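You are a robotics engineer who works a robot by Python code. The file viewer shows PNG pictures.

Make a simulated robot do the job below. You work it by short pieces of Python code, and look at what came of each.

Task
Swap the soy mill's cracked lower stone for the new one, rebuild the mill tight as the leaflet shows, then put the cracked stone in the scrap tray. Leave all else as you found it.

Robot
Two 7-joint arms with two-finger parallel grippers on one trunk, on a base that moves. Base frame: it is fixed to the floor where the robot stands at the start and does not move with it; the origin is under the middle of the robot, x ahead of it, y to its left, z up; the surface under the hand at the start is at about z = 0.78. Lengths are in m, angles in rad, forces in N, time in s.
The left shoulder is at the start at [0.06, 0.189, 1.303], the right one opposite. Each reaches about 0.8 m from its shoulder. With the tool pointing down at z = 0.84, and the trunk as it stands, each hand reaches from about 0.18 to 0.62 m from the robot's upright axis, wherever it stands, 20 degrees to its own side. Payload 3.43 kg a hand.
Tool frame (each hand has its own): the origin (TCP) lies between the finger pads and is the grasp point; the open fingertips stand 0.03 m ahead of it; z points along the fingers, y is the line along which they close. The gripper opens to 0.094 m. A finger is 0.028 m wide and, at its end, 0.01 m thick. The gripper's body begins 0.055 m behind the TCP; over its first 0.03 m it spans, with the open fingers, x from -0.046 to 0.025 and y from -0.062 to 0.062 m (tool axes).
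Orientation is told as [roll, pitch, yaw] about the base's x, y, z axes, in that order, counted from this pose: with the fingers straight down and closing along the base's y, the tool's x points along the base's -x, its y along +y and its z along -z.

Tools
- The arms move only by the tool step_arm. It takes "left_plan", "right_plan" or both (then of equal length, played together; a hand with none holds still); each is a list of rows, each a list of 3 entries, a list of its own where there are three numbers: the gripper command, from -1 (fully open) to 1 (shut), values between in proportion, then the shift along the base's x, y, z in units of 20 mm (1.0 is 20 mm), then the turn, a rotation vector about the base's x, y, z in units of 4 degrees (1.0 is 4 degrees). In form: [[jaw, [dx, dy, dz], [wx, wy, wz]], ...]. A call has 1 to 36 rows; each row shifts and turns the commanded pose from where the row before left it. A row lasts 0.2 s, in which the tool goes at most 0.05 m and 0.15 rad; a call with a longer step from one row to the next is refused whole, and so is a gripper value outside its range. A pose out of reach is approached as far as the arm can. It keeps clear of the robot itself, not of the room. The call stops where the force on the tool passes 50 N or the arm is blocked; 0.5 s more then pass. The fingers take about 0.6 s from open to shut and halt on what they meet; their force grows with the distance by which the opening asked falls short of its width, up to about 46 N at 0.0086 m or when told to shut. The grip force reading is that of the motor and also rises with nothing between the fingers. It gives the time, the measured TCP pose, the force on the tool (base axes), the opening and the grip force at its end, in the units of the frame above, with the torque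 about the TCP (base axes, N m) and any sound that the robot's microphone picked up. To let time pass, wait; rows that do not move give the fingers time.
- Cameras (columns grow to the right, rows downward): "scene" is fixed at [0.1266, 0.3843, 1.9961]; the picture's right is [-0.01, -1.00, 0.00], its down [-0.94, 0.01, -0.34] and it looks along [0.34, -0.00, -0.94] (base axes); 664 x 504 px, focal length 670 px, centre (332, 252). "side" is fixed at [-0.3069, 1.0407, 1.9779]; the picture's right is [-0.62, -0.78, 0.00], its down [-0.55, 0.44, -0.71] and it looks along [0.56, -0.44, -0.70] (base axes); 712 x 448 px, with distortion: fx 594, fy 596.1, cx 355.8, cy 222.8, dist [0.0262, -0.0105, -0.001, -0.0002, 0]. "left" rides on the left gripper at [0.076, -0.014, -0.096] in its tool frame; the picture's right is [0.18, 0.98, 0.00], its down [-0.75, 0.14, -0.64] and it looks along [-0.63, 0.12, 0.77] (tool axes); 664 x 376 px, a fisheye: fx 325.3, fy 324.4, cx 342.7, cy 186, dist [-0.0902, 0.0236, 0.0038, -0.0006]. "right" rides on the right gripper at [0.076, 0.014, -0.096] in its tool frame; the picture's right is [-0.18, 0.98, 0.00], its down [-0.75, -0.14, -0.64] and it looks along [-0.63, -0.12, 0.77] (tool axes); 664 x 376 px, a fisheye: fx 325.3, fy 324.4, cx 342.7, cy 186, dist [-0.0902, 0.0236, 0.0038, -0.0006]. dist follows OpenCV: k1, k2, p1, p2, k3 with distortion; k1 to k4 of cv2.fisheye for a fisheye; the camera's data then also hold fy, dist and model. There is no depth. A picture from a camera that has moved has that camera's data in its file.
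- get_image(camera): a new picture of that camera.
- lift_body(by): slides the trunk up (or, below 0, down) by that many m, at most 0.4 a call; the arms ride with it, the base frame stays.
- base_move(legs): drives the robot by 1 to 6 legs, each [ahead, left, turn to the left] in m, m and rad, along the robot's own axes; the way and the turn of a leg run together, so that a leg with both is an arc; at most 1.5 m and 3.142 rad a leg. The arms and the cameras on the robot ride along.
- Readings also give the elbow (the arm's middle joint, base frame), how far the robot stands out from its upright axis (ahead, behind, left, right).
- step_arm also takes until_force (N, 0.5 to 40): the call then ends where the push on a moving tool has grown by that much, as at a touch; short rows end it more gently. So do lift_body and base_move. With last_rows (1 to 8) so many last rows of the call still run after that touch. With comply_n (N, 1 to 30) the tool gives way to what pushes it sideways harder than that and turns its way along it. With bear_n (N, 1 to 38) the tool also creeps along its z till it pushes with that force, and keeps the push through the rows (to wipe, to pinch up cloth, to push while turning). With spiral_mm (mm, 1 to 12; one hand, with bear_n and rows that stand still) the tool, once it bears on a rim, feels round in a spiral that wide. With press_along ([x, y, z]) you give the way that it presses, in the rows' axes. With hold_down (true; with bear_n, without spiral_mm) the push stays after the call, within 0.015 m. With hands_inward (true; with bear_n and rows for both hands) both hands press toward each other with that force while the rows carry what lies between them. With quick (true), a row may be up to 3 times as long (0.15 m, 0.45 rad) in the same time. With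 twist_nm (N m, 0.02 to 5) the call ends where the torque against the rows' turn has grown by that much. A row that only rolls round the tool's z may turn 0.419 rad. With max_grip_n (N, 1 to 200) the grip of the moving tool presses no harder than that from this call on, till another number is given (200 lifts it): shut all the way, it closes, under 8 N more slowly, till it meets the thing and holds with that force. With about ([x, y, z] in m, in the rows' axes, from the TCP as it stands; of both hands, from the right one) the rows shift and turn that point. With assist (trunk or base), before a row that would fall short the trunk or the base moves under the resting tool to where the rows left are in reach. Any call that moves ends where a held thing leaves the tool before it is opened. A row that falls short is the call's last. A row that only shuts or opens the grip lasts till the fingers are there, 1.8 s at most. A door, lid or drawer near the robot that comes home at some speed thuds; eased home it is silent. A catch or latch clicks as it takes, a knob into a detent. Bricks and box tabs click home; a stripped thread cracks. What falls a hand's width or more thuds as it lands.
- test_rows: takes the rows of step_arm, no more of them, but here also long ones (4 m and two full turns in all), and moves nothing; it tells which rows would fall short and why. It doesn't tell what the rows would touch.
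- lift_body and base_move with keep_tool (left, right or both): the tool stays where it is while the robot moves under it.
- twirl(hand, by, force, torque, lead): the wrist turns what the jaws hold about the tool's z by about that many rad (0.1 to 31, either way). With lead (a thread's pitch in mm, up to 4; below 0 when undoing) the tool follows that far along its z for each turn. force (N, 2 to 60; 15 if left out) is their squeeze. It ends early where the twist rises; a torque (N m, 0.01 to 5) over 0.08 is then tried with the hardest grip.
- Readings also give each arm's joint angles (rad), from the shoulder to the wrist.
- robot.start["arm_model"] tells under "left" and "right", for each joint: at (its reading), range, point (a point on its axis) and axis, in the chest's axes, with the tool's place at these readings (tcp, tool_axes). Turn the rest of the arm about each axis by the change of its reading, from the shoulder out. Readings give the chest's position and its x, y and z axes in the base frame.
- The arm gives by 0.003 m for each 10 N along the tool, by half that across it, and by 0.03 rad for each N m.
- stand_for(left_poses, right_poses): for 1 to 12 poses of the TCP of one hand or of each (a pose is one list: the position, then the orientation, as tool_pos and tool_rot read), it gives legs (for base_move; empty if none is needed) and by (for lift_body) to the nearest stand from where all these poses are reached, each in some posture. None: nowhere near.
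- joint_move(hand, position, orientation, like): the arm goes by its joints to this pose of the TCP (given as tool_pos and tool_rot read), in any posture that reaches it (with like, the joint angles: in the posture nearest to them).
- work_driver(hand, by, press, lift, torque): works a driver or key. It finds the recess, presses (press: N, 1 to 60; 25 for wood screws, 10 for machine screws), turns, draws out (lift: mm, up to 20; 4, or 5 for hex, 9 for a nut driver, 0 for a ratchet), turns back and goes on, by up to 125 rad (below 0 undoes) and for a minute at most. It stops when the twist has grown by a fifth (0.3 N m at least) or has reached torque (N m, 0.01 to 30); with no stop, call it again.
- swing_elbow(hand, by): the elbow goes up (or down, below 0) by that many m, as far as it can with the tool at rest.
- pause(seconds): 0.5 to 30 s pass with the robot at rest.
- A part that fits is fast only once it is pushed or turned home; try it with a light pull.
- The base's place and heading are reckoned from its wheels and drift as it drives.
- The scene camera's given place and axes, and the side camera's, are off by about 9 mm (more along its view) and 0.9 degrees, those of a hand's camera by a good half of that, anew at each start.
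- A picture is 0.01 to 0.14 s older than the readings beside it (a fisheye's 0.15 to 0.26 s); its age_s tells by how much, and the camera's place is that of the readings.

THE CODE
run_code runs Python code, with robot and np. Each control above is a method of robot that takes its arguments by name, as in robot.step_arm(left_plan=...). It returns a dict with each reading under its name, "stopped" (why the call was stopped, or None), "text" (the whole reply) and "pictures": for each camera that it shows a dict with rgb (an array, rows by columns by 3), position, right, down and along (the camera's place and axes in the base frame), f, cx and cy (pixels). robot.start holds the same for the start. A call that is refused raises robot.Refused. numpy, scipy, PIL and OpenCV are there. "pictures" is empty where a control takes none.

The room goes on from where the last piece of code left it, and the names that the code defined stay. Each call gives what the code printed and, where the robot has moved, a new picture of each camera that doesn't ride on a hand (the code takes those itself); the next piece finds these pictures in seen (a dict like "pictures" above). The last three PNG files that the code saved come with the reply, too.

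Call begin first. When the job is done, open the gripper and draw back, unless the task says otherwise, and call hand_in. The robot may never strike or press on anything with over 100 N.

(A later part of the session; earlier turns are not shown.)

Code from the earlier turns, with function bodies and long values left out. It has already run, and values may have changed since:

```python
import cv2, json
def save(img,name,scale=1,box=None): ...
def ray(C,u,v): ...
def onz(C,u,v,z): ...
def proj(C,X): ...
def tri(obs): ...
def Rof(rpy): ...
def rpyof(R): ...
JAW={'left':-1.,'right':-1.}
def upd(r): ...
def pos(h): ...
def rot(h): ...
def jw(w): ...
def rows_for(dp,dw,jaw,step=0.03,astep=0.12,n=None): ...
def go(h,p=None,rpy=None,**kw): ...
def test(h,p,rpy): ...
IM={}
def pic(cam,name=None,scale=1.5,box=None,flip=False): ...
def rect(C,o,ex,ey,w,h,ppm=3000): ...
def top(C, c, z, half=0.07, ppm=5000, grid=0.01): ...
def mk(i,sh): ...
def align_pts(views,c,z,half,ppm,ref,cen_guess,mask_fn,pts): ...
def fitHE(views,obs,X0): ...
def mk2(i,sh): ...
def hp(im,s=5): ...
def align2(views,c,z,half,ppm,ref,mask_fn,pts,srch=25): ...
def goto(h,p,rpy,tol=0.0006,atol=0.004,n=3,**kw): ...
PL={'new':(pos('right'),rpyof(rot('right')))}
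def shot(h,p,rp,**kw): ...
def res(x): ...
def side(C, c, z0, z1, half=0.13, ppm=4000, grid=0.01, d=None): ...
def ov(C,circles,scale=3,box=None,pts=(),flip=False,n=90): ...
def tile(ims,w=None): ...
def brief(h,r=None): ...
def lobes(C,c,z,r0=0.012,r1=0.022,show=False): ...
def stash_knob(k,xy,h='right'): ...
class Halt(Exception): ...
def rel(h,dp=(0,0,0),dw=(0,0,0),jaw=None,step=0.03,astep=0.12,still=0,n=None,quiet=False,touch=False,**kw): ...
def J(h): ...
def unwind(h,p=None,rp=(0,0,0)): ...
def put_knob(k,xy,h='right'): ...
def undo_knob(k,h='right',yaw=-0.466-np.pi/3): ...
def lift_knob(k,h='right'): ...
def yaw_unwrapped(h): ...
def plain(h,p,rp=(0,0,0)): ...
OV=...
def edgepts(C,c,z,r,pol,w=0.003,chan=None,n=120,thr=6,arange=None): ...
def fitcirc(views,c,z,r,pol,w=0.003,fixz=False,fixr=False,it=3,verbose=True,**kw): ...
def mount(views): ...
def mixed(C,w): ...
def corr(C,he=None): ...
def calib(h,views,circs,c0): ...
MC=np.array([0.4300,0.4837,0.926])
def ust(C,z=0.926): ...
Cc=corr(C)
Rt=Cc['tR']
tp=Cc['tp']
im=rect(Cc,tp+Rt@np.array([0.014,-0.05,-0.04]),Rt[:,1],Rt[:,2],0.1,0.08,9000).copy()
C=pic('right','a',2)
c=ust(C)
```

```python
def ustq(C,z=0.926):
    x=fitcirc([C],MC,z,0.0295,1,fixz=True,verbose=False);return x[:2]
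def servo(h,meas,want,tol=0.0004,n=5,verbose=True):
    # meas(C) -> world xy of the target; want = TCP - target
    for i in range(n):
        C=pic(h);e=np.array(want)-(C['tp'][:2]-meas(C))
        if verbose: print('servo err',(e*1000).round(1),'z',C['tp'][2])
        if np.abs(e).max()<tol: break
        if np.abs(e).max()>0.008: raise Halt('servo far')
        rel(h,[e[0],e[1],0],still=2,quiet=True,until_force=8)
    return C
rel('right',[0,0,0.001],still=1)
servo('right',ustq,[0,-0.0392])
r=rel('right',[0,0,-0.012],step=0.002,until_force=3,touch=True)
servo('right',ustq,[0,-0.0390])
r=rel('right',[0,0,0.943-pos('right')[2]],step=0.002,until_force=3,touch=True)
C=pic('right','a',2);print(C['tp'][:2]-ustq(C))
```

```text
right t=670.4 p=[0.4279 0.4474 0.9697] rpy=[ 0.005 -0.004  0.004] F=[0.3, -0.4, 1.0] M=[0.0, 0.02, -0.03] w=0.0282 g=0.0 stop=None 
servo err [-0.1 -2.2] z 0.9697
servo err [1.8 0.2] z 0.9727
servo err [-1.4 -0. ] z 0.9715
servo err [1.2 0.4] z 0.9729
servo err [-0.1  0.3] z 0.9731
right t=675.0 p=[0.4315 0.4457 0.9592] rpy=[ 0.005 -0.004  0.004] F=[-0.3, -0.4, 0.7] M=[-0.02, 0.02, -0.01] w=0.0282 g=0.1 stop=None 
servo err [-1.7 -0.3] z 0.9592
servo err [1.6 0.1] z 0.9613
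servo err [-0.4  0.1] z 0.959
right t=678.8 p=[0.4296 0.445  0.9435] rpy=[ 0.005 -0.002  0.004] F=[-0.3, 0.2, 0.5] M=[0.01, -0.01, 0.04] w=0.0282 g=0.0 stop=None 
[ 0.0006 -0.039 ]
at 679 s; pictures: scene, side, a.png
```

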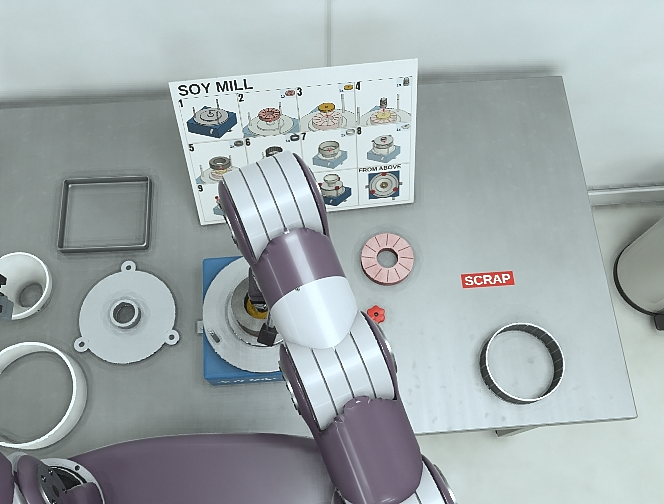

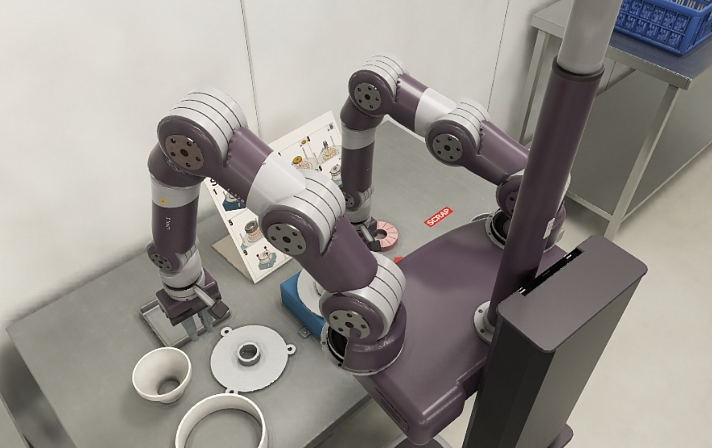

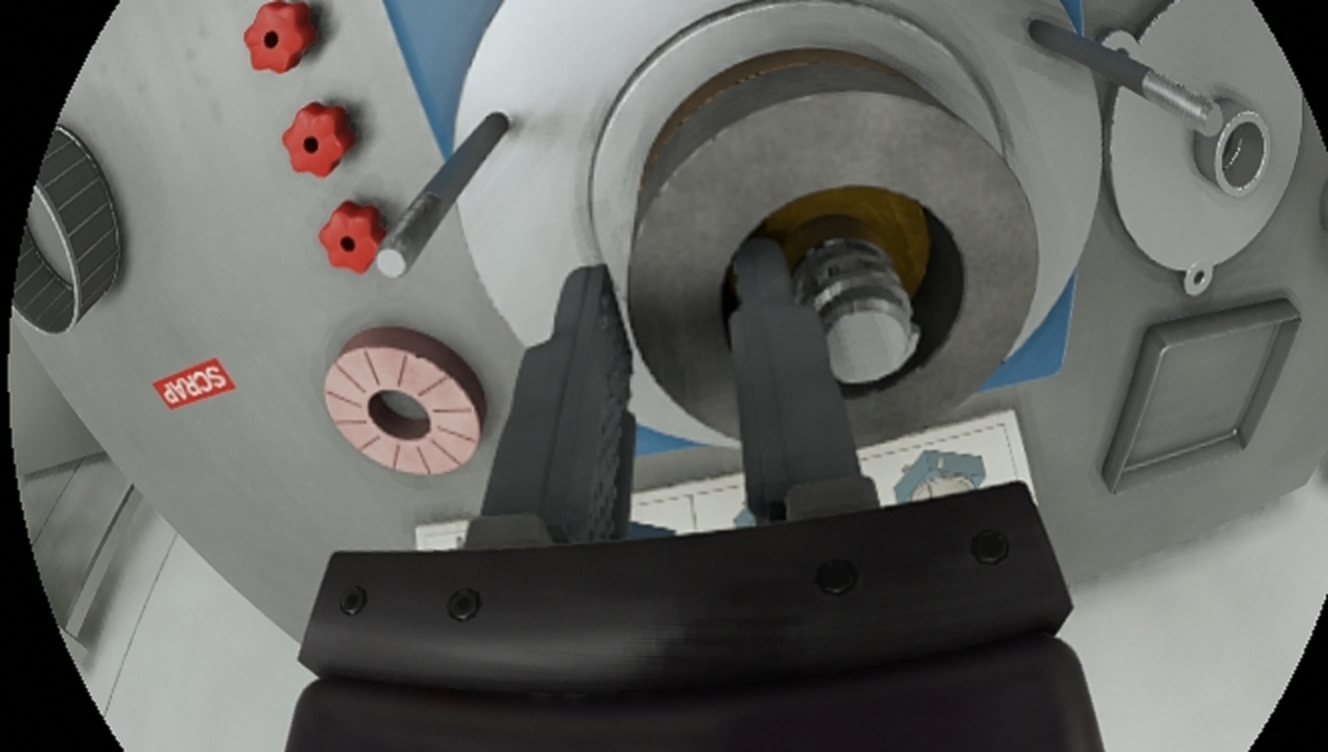

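```python
rel('right',jaw=1,still=3,max_grip_n=200)
PL['ust_in']=(pos('right'),rpyof(rot('right')))
C=pic('right','ust_in',1.5);print(C['tp'][:2]-ustq(C))
rel('right',[0,0,0.01],step=0.002,until_force=10,still=2)
pic('right','a',1.5)
rel('right',[0,0,0.06],step=0.003,until_force=6,still=2)
C=pic('right','ust_hold',1.5);x=fitcirc([C],MC,C['tp'][2]-0.0175,0.0295,1,fixz=True);print(C['tp']-x[:3])
```

```text
right t=679.9 p=[0.4299 0.4451 0.9448] rpy=[ 0.003 -0.002  0.006] F=[0.6, -0.7, 0.9] M=[-0.01, -0.12, -0.03] w=0.0231 g=45.7 stop=None 
[-0.0016 -0.0387]
right t=681.5 p=[0.4304 0.4429 0.9525] rpy=[0.    0.    0.002] F=[0.0, -0.9, -3.9] M=[-0.14, 0.0, 0.01] w=0.0231 g=46.1 stop=None 
right t=686.1 p=[0.4305 0.4442 1.0129] rpy=[ 0.004 -0.001  0.006] F=[-0.5, 0.1, -3.4] M=[-0.15, -0.02, -0.03] w=0.0231 g=45.5 stop=None 
circle [0.4313 0.4826 0.9954 0.0301] n [95] mad 0.28
[-0.0008 -0.0384  0.0175]
at 686 s; pictures: scene, side, ust_in.png, a.png, ust_hold.png
```

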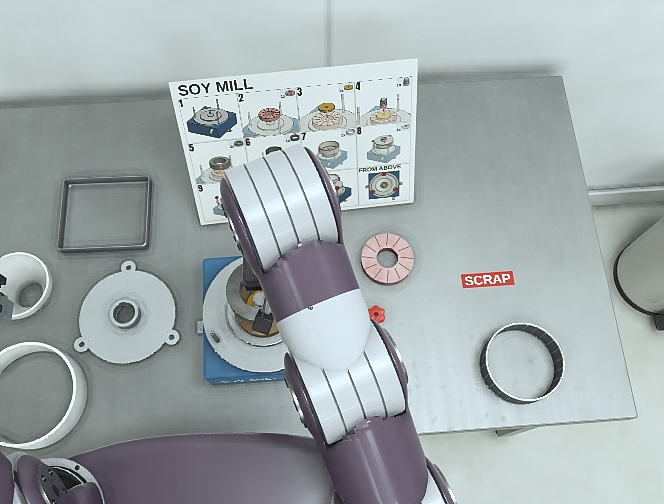

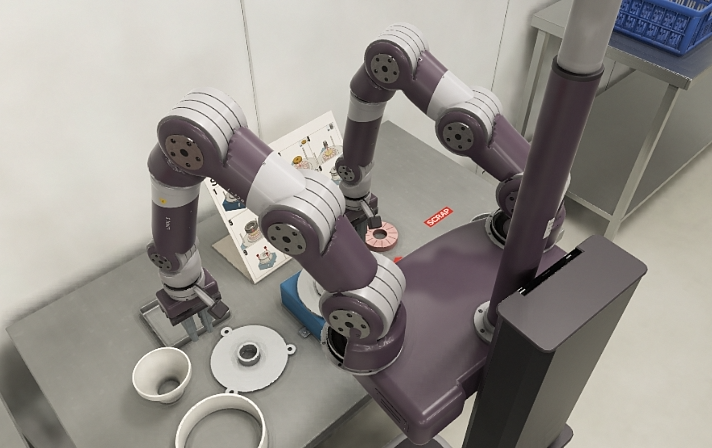

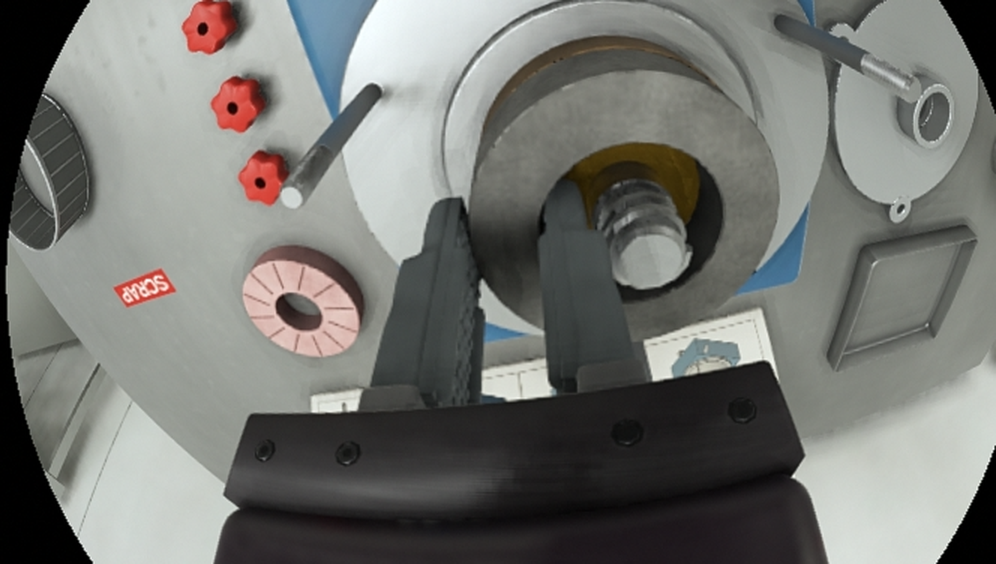

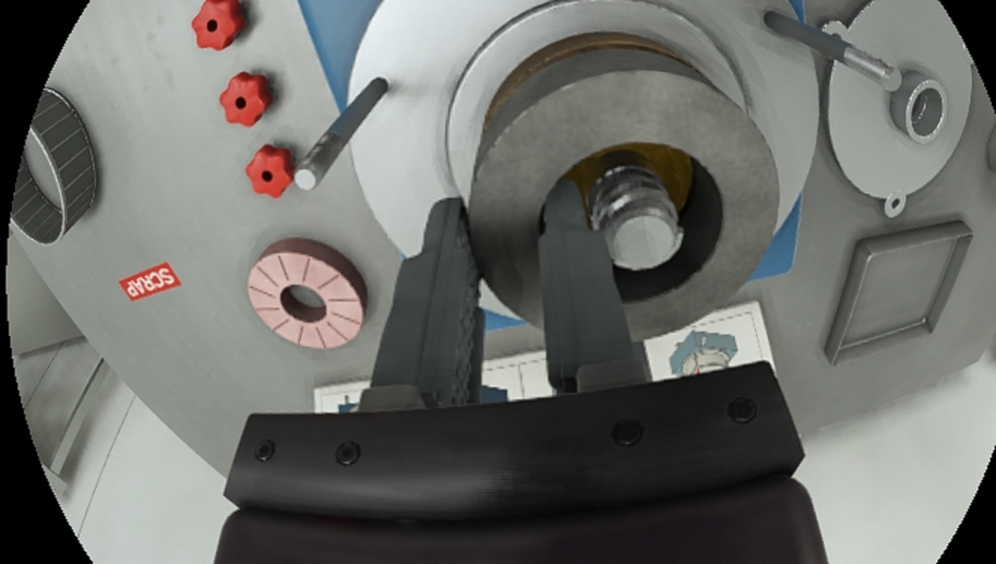

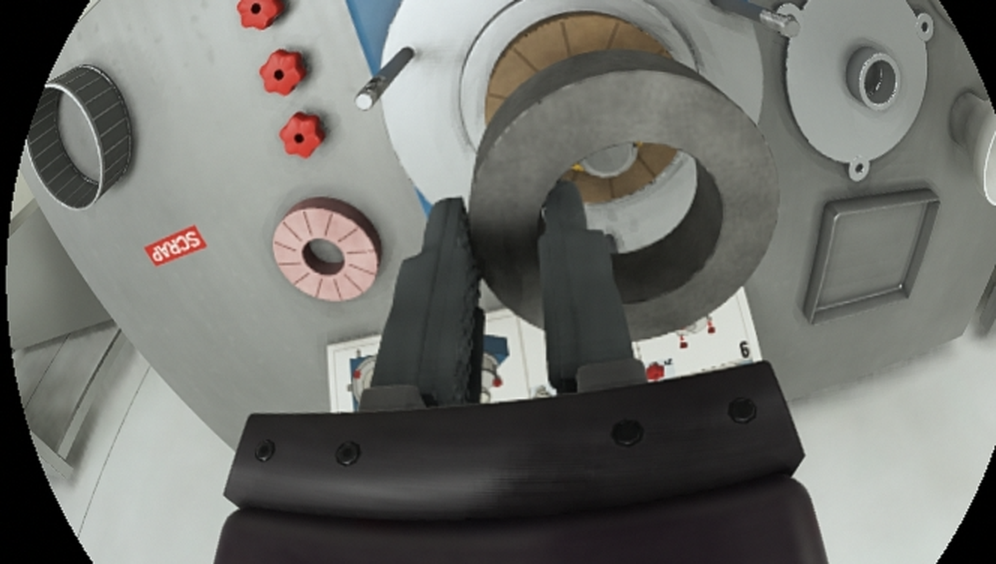

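```python
rel('right',[0,0,0.015],step=0.01,quiet=True)
go('right',[0.52,0.16,1.0],[0,0,0],step=0.02,quiet=True)
goto('right',[0.572,0.112,0.845],[0,0,0],step=0.02)
r=rel('right',[0,0,-0.025],step=0.002,until_force=4,touch=True)
if not r['stopped']: raise Halt('no touch')
rel('right',jaw=jw(0.04),still=3)
PL['ust']=(pos('right'),rpyof(rot('right')))
rel('right',[0,0,0.04],step=0.01,quiet=True)
go('right',[0.46,0.25,1.03],[0,0,0],quiet=True,jaw=-1)
A=shot('right',[0.43,0.47,1.01],[0,0,0]);B=shot('right',[0.43,0.46,1.01],[0,0,1.57])
IM['nA']=A;IM['nB']=B
save(A['rgb'][::-1,::-1],'a.png',2);save(B['rgb'][::-1,::-1],'b.png',2)
for z,r_,pol in[(0.896,0.05,1),(0.902,0.028,-1),(0.876,0.0655,0)]: fitcirc([A,B],MC,z,r_,pol)
```

```text
right t=695.5 p=[0.5735 0.1112 0.8446] rpy=[ 0.002  0.002 -0.004] F=[-0.4, 0.3, -3.0] M=[-0.14, 0.02, -0.02] w=0.0231 g=45.8 stop=None 
right t=698.5 p=[0.5727 0.1125 0.8261] rpy=[ 0.002 -0.003  0.004] F=[0.0, 0.1, -2.5] M=[-0.07, 0.06, -0.01] w=0.0231 g=46.4 stop=stopped in row 13 (right hand): FORCE 
right t=699.8 p=[0.5728 0.1123 0.826 ] rpy=[ 0.002 -0.003  0.004] F=[0.0, -0.5, -0.4] M=[-0.01, 0.02, 0.02] w=0.0403 g=0.0 stop=None 
circle [0.4298 0.484  0.8946 0.0514] n [114, 92] mad 0.45
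circle [0.4301 0.4836 0.905  0.027 ] n [108, 90] mad 0.23
circle [0.4298 0.4842 0.8764 0.064 ] n [97, 116] mad 0.51
at 710 s; pictures: scene, side, a.png, b.png
```

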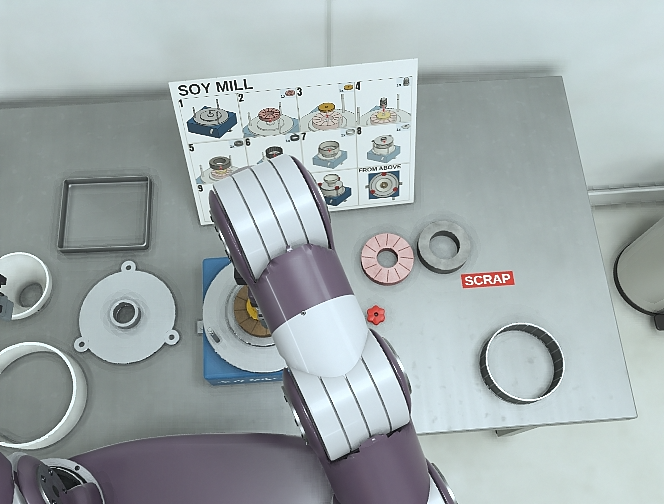

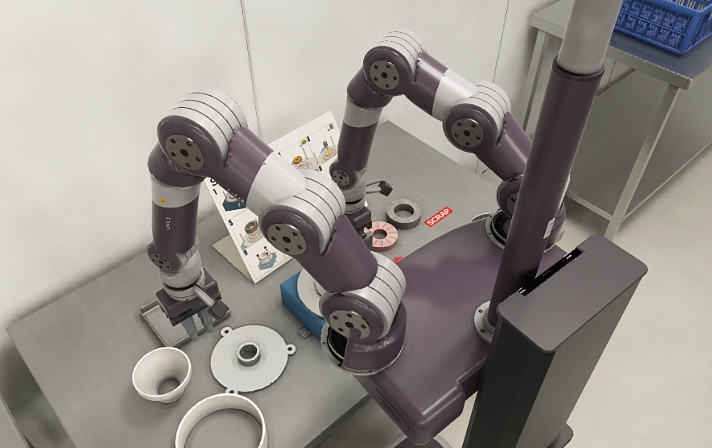

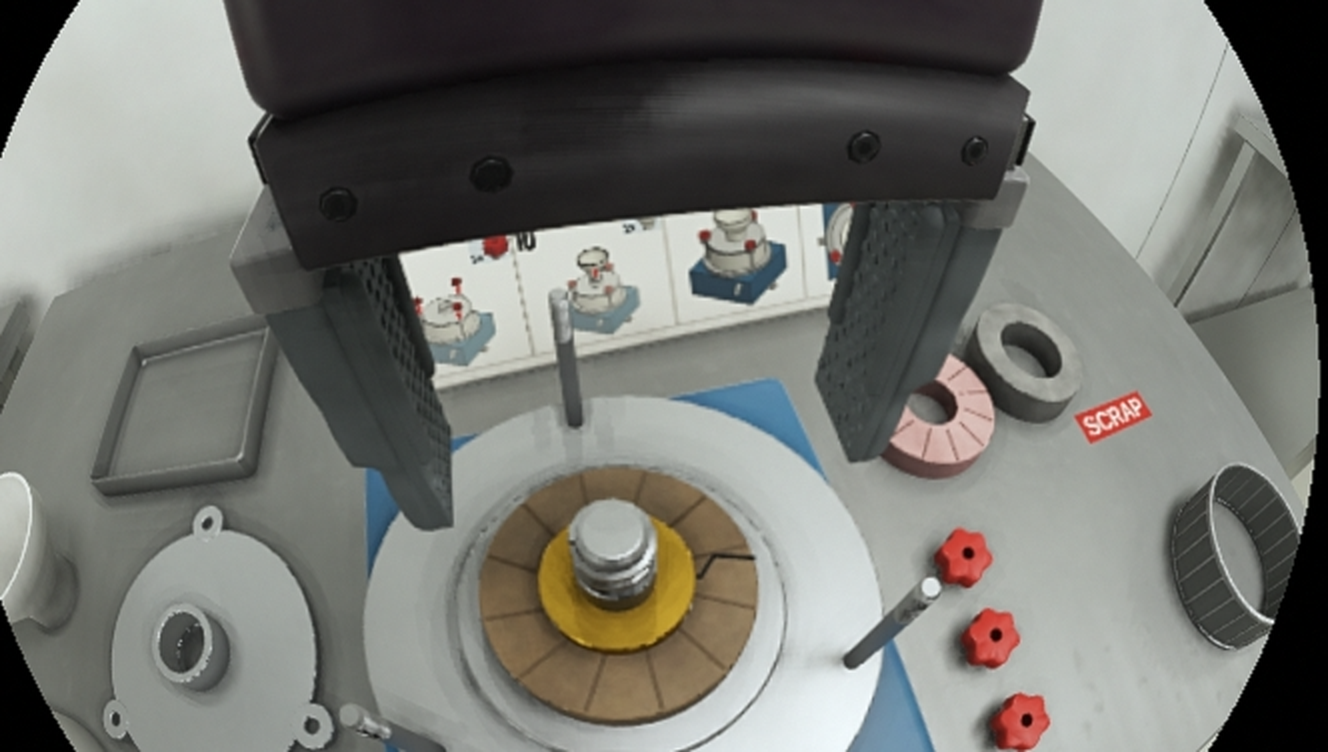

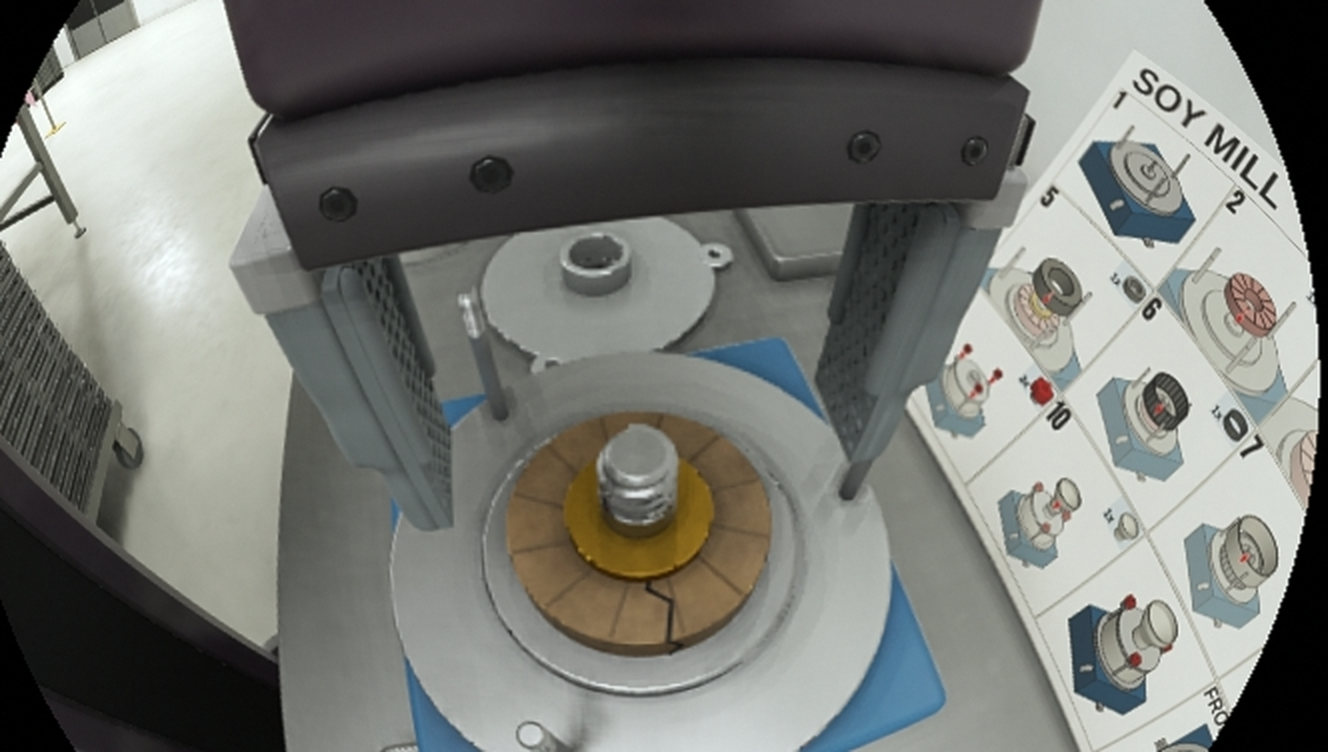

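```python
go('right',[*MC[:2],1.0],[0,0,0],quiet=True,jaw=jw(0.042))
goto('right',[*MC[:2],0.98],[0,0,-1.2],still=1)
goto('right',[*MC[:2],0.943],[0,0,-1.2],step=0.004,until_force=4)
rel('right',jaw=1,still=3,max_grip_n=200)
PL['nut_in']=(pos('right'),rpyof(rot('right')))
pic('right','a',1.5)
for i in range(8):
    r=rel('right',dw=[0,0,0.03],still=2)
    if abs(r['right_moment'][2])>0.6: break
pic('right','b',1.5);
```

```text
right t=716.7 p=[0.4313 0.4846 0.9794] rpy=[-0.001 -0.003 -1.207] F=[0.1, 0.0, -0.5] M=[-0.04, -0.01, 0.01] w=0.042 g=0.0 stop=None 
right t=720.8 p=[0.4293 0.4843 0.9446] rpy=[ 0.005  0.006 -1.198] F=[-0.7, 0.1, 0.8] M=[0.02, -0.01, -0.05] w=0.042 g=0.1 stop=None 
right t=722.0 p=[0.4294 0.4838 0.9425] rpy=[ 0.002  0.005 -1.198] F=[-0.9, -0.5, -0.4] M=[0.0, -0.04, -0.03] w=0.0257 g=46.1 stop=None 
right t=722.7 p=[0.4294 0.4838 0.9426] rpy=[ 0.004  0.007 -1.186] F=[-1.1, -0.5, 0.2] M=[0.02, 0.0, -0.5] w=0.0257 g=46.3 stop=None 
right t=723.6 p=[0.4294 0.4838 0.9426] rpy=[ 0.005  0.007 -1.157] F=[-0.3, 0.9, -0.5] M=[0.03, -0.02, -0.53] w=0.0257 g=45.6 stop=None 
right t=724.3 p=[0.4293 0.4838 0.9426] rpy=[ 0.002  0.008 -1.124] F=[0.3, 0.6, -0.5] M=[0.01, 0.0, -0.42] w=0.0257 g=46.1 stop=None 
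right t=725.0 p=[0.4293 0.4838 0.9426] rpy=[ 0.003  0.007 -1.092] F=[-1.3, -0.1, 0.2] M=[0.05, -0.06, -0.45] w=0.0257 g=46.0 stop=None 
right t=725.7 p=[0.4293 0.4838 0.9426] rpy=[ 0.004  0.008 -1.058] F=[0.2, 0.1, -0.2] M=[0.06, 0.0, -0.35] w=0.0257 g=46.0 stop=None 
right t=726.4 p=[0.4293 0.4838 0.9426] rpy=[ 0.001  0.007 -1.029] F=[-1.0, -0.1, -0.4] M=[0.05, -0.03, -0.37] w=0.0257 g=45.9 stop=None 
right t=727.1 p=[0.4293 0.4837 0.9426] rpy=[ 0.001  0.008 -1.002] F=[0.6, 0.5, -1.1] M=[0.04, -0.08, -0.31] w=0.0257 g=46.3 stop=None 
right t=727.8 p=[0.4293 0.4837 0.9426] rpy=[ 0.003  0.007 -0.968] F=[0.8, -3.2, -0.8] M=[0.03, -0.05, -0.28] w=0.0257 g=46.3 stop=None
at 728 s; pictures: scene, side, a.png, b.png
```

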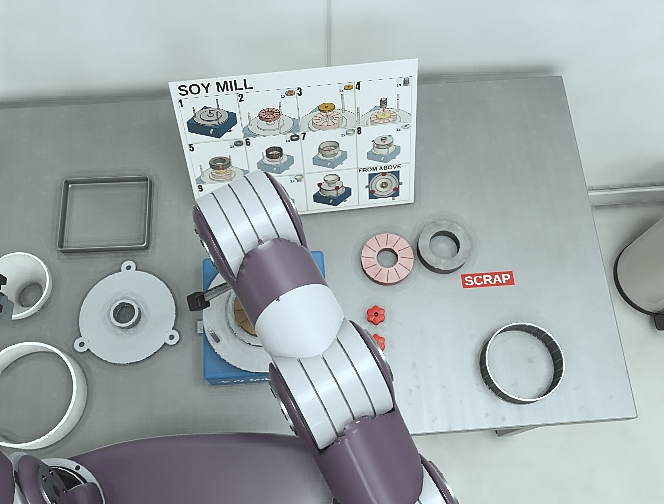

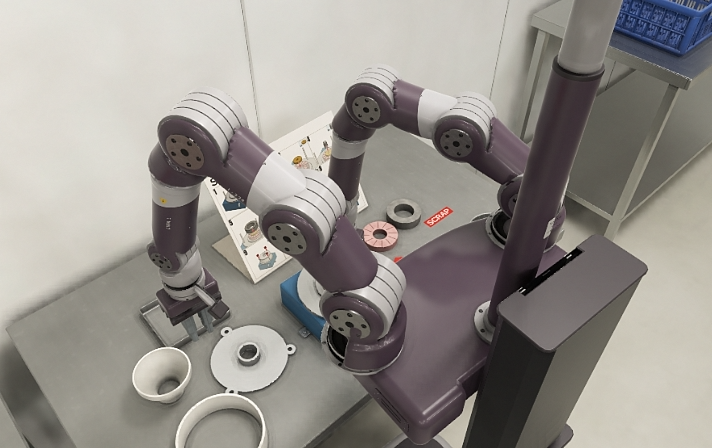

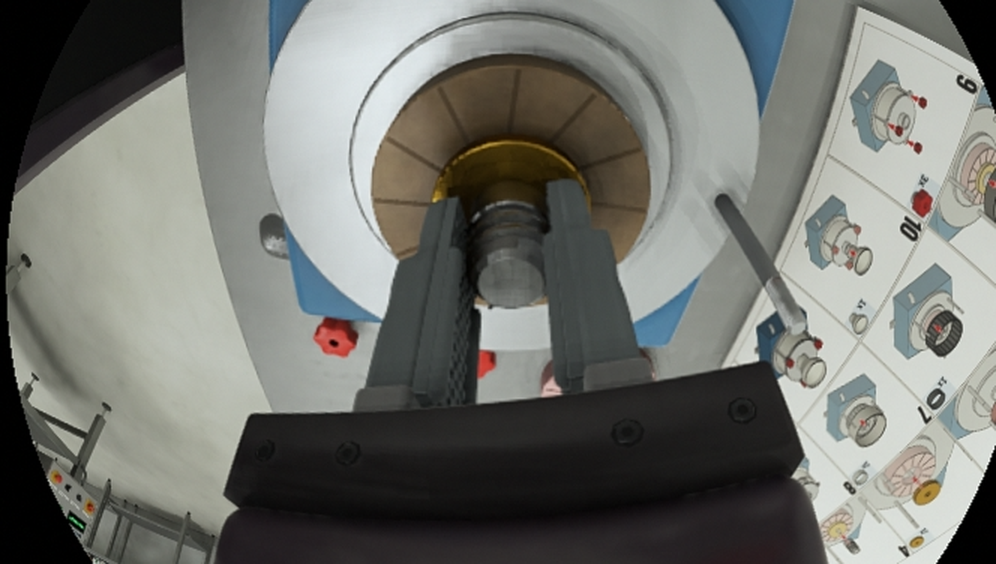

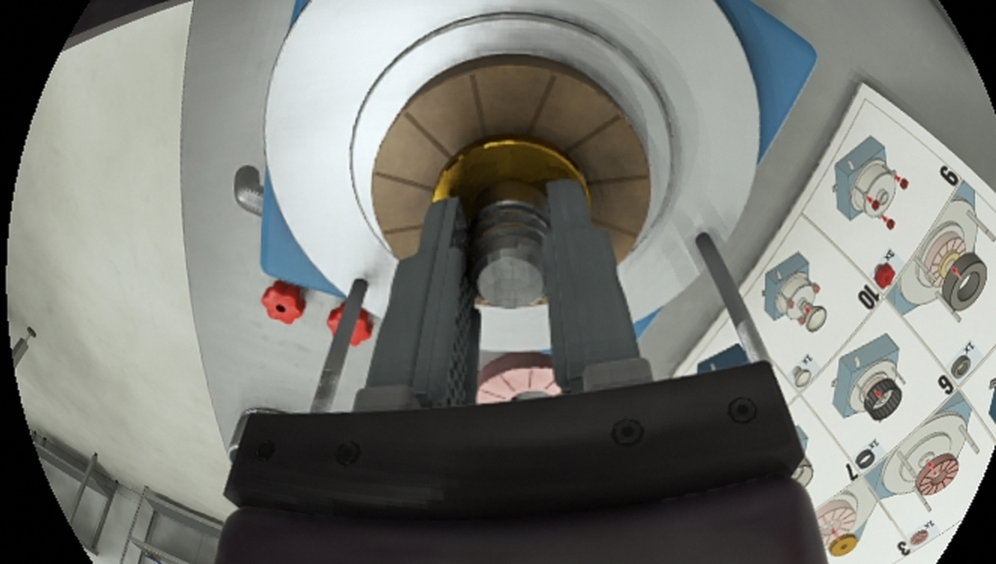

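```python
for i in range(4): rel('right',dw=[0,0,0.1],still=2)
r=upd(robot.twirl(hand='right',by=-12.5,force=15,lead=-1.25));brief('right');print(J('right'))
pic('right','a',1.5);
```

```text
right t=728.5 p=[0.4292 0.4837 0.9426] rpy=[ 0.003  0.008 -0.862] F=[-0.1, -3.7, 0.9] M=[0.02, -0.06, -0.17] w=0.0257 g=45.8 stop=None 
right t=729.2 p=[0.4292 0.4837 0.9426] rpy=[ 0.001  0.007 -0.764] F=[0.6, -3.3, 0.6] M=[0.04, -0.05, -0.05] w=0.0257 g=46.2 stop=None 
right t=729.9 p=[0.4292 0.4836 0.9426] rpy=[ 0.003  0.008 -0.662] F=[-0.3, -3.4, 0.0] M=[0.04, 0.02, -0.04] w=0.0257 g=46.3 stop=None 
right t=730.6 p=[0.4291 0.4836 0.9426] rpy=[ 0.003  0.008 -0.56 ] F=[0.1, -3.8, -0.1] M=[0.0, -0.04, -0.06] w=0.0257 g=46.3 stop=None 
right t=777.6 p=[0.4301 0.483  0.9474] rpy=[ 0.004 -0.01   2.521] F=[0.1, 0.6, -0.6] M=[0.0, 0.01, 0.0] w=0.0408 g=0.1 stop=None fingers rolled: -12.497 | strokes: 5
[-0.487  0.836  0.534  1.567  0.037  0.213 -2.068]
at 778 s; pictures: scene, side, a.png
```

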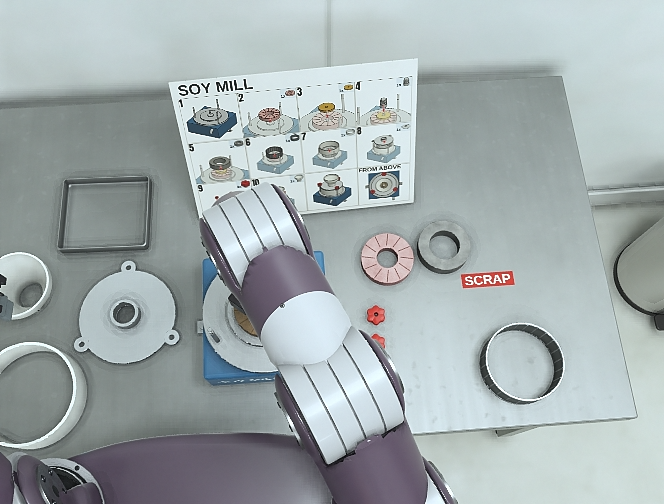

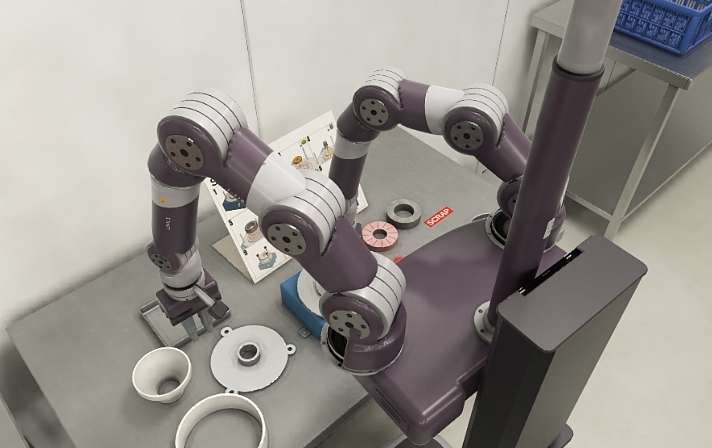

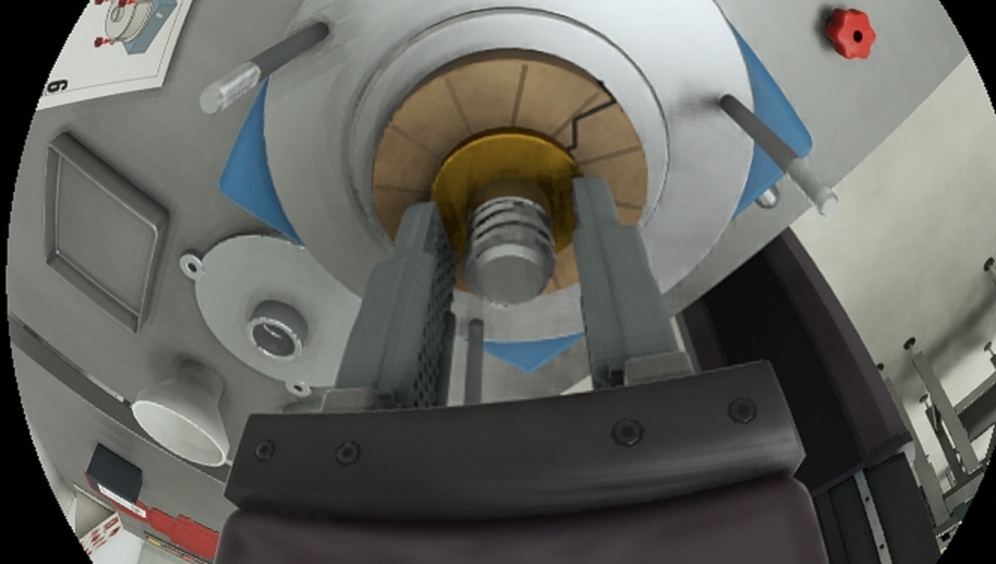

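```python
JAW['right']=jw(0.041)
rel('right',dw=[0,0,-3.6],astep=0.14)
r=upd(robot.twirl(hand='right',by=-14,force=15,lead=-1.25));brief('right');print(J('right'))
pic('right','a',1.5);
```

```text
right t=783.3 p=[0.43   0.4833 0.9475] rpy=[-0.001 -0.009 -1.078] F=[-0.2, -0.5, 0.1] M=[-0.02, 0.03, -0.04] w=0.0408 g=0.1 stop=None 
right t=843.7 p=[0.4301 0.4831 0.9519] rpy=[-0.01  -0.001  0.376] F=[0.2, -0.2, -0.4] M=[0.04, 0.0, -0.01] w=0.0408 g=0.0 stop=None fingers rolled: -13.998 | strokes: 6
[-0.499  0.768  0.63   1.52  -0.049  0.222  0.175]
at 844 s; pictures: scene, side, a.png
```

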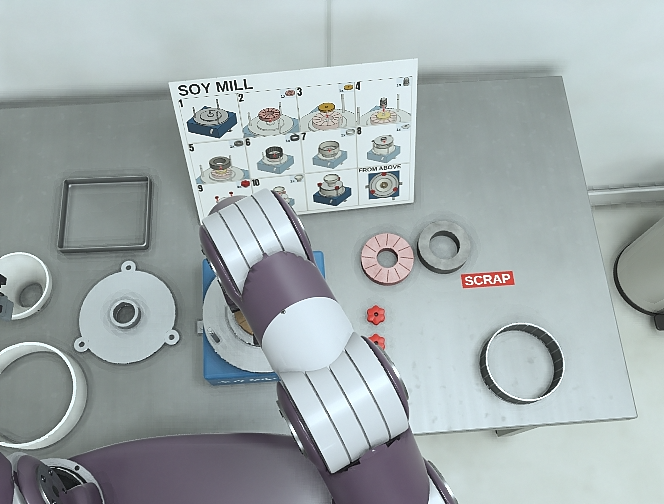

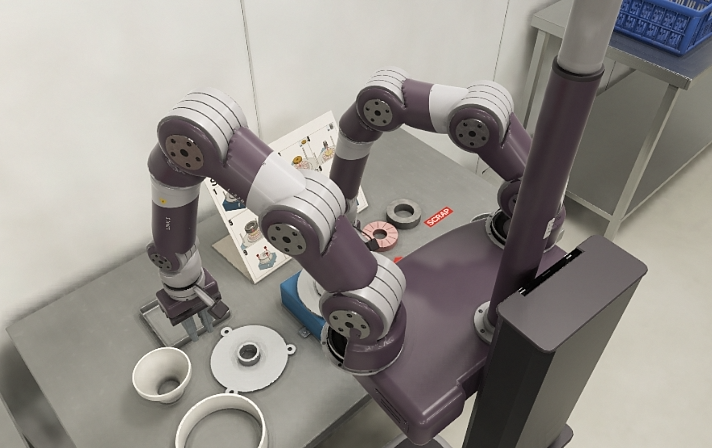

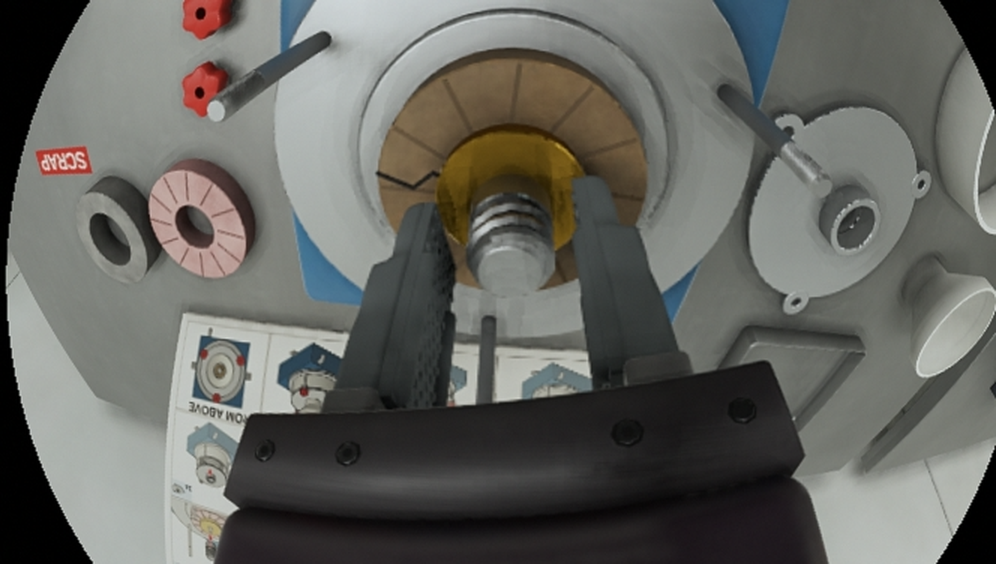

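```python
JAW['right']=jw(0.041)
rel('right',[0,0,-0.003],still=1)
rel('right',jaw=1,still=3,max_grip_n=25)
r=rel('right',[0,0,0.006],step=0.001,until_force=5,touch=True,still=2)
pic('right','a',1.5);
```

```text
right t=844.2 p=[0.4281 0.4826 0.9494] rpy=[-0.01  -0.001  0.376] F=[0.3, -1.7, 0.3] M=[0.0, 0.0, -0.03] w=0.0408 g=0.0 stop=None 
right t=846.0 p=[0.4287 0.4827 0.9488] rpy=[-0.01  -0.007  0.375] F=[0.1, 0.3, 1.8] M=[-0.01, 0.03, 0.06] w=0.0258 g=22.0 stop=None 
right t=847.8 p=[0.428  0.4835 0.9531] rpy=[-0.012 -0.007  0.375] F=[0.3, -0.7, -1.5] M=[-0.01, 0.0, 0.01] w=0.0258 g=21.9 stop=None
at 848 s; pictures: scene, side, a.png
```

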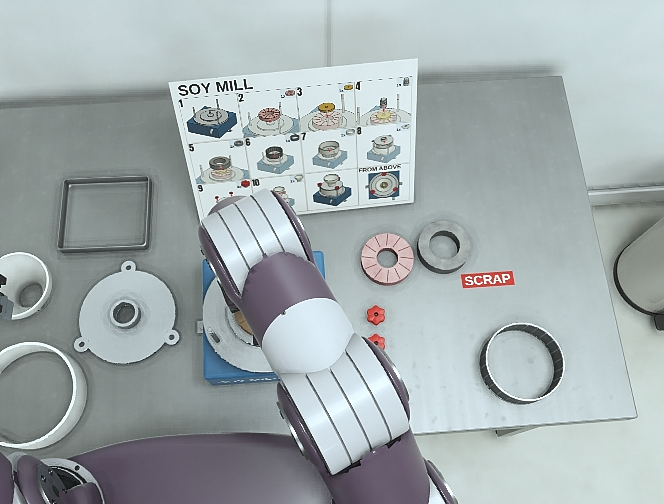

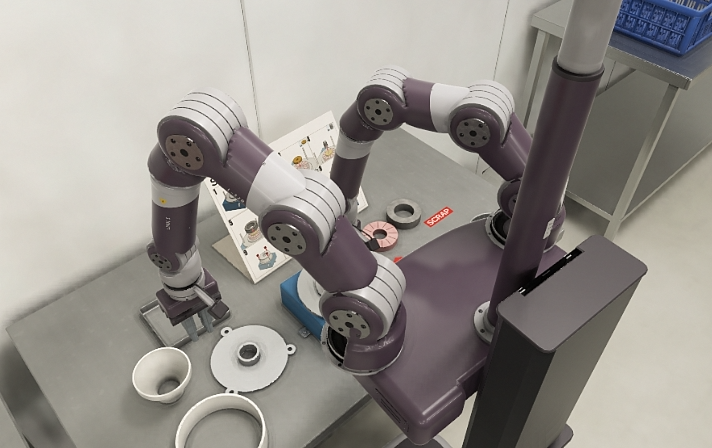

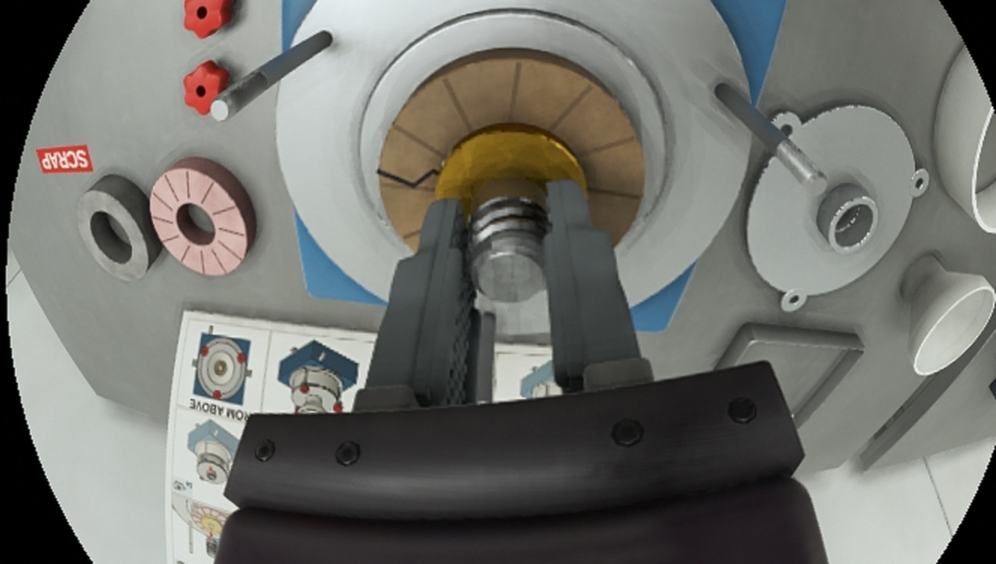

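```python
PL['nut_off']=(pos('right'),rpyof(rot('right')))
rel('right',[0,0,0.02],step=0.002,until_force=5,still=1)
rel('right',[0,0,0.04],step=0.01,until_force=5)
IM['nut_hold']=pic('right','a',1.5)
go('right',[0.44,0.19,1.01],[0,0,0],step=0.025,quiet=True)
goto('right',[0.44,0.19,0.835],[0,0,0],step=0.02)
r=rel('right',[0,0,-0.025],step=0.002,until_force=2.5,touch=True)
if not r['stopped']: raise Halt('no touch')
rel('right',jaw=jw(0.042),still=3)
PL['nut']=(pos('right'),rpyof(rot('right')))
rel('right',[0,0,0.045],step=0.01,quiet=True)
pic('right','nut_tab',1.5)
go('right',[0.44,0.22,1.01],[0,0,0],quiet=True,jaw=jw(0.072))
A=shot('right',[0.43,0.48,1.0],[0,0,0]);IM['wA']=A;save(A['rgb'][::-1,::-1],'b.png',2)
```

```text
right t=850.3 p=[0.4288 0.4837 0.9752] rpy=[-0.012 -0.007  0.375] F=[-0.6, -0.4, -0.8] M=[0.0, -0.02, 0.02] w=0.0258 g=21.6 stop=None 
right t=852.4 p=[0.4296 0.4828 1.0153] rpy=[-0.012 -0.007  0.375] F=[0.8, -0.4, -0.5] M=[0.02, -0.01, 0.03] w=0.0258 g=22.0 stop=None 
right t=859.5 p=[0.4399 0.1902 0.835 ] rpy=[ 0.002 -0.002  0.   ] F=[-0.3, 0.0, -1.5] M=[-0.02, -0.03, 0.02] w=0.0258 g=21.8 stop=None 
right t=862.1 p=[0.4397 0.1887 0.8195] rpy=[ 0.002 -0.002  0.   ] F=[-0.1, -0.2, -1.6] M=[0.0, 0.0, 0.0] w=0.0258 g=21.8 stop=stopped in row 10 (right hand): FORCE 
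right t=863.2 p=[0.4396 0.1888 0.8197] rpy=[ 0.    -0.001  0.   ] F=[-0.7, 0.3, -0.3] M=[-0.01, 0.02, 0.01] w=0.0418 g=0.0 stop=None
at 869 s; pictures: scene, side, a.png, nut_tab.png, b.png
```

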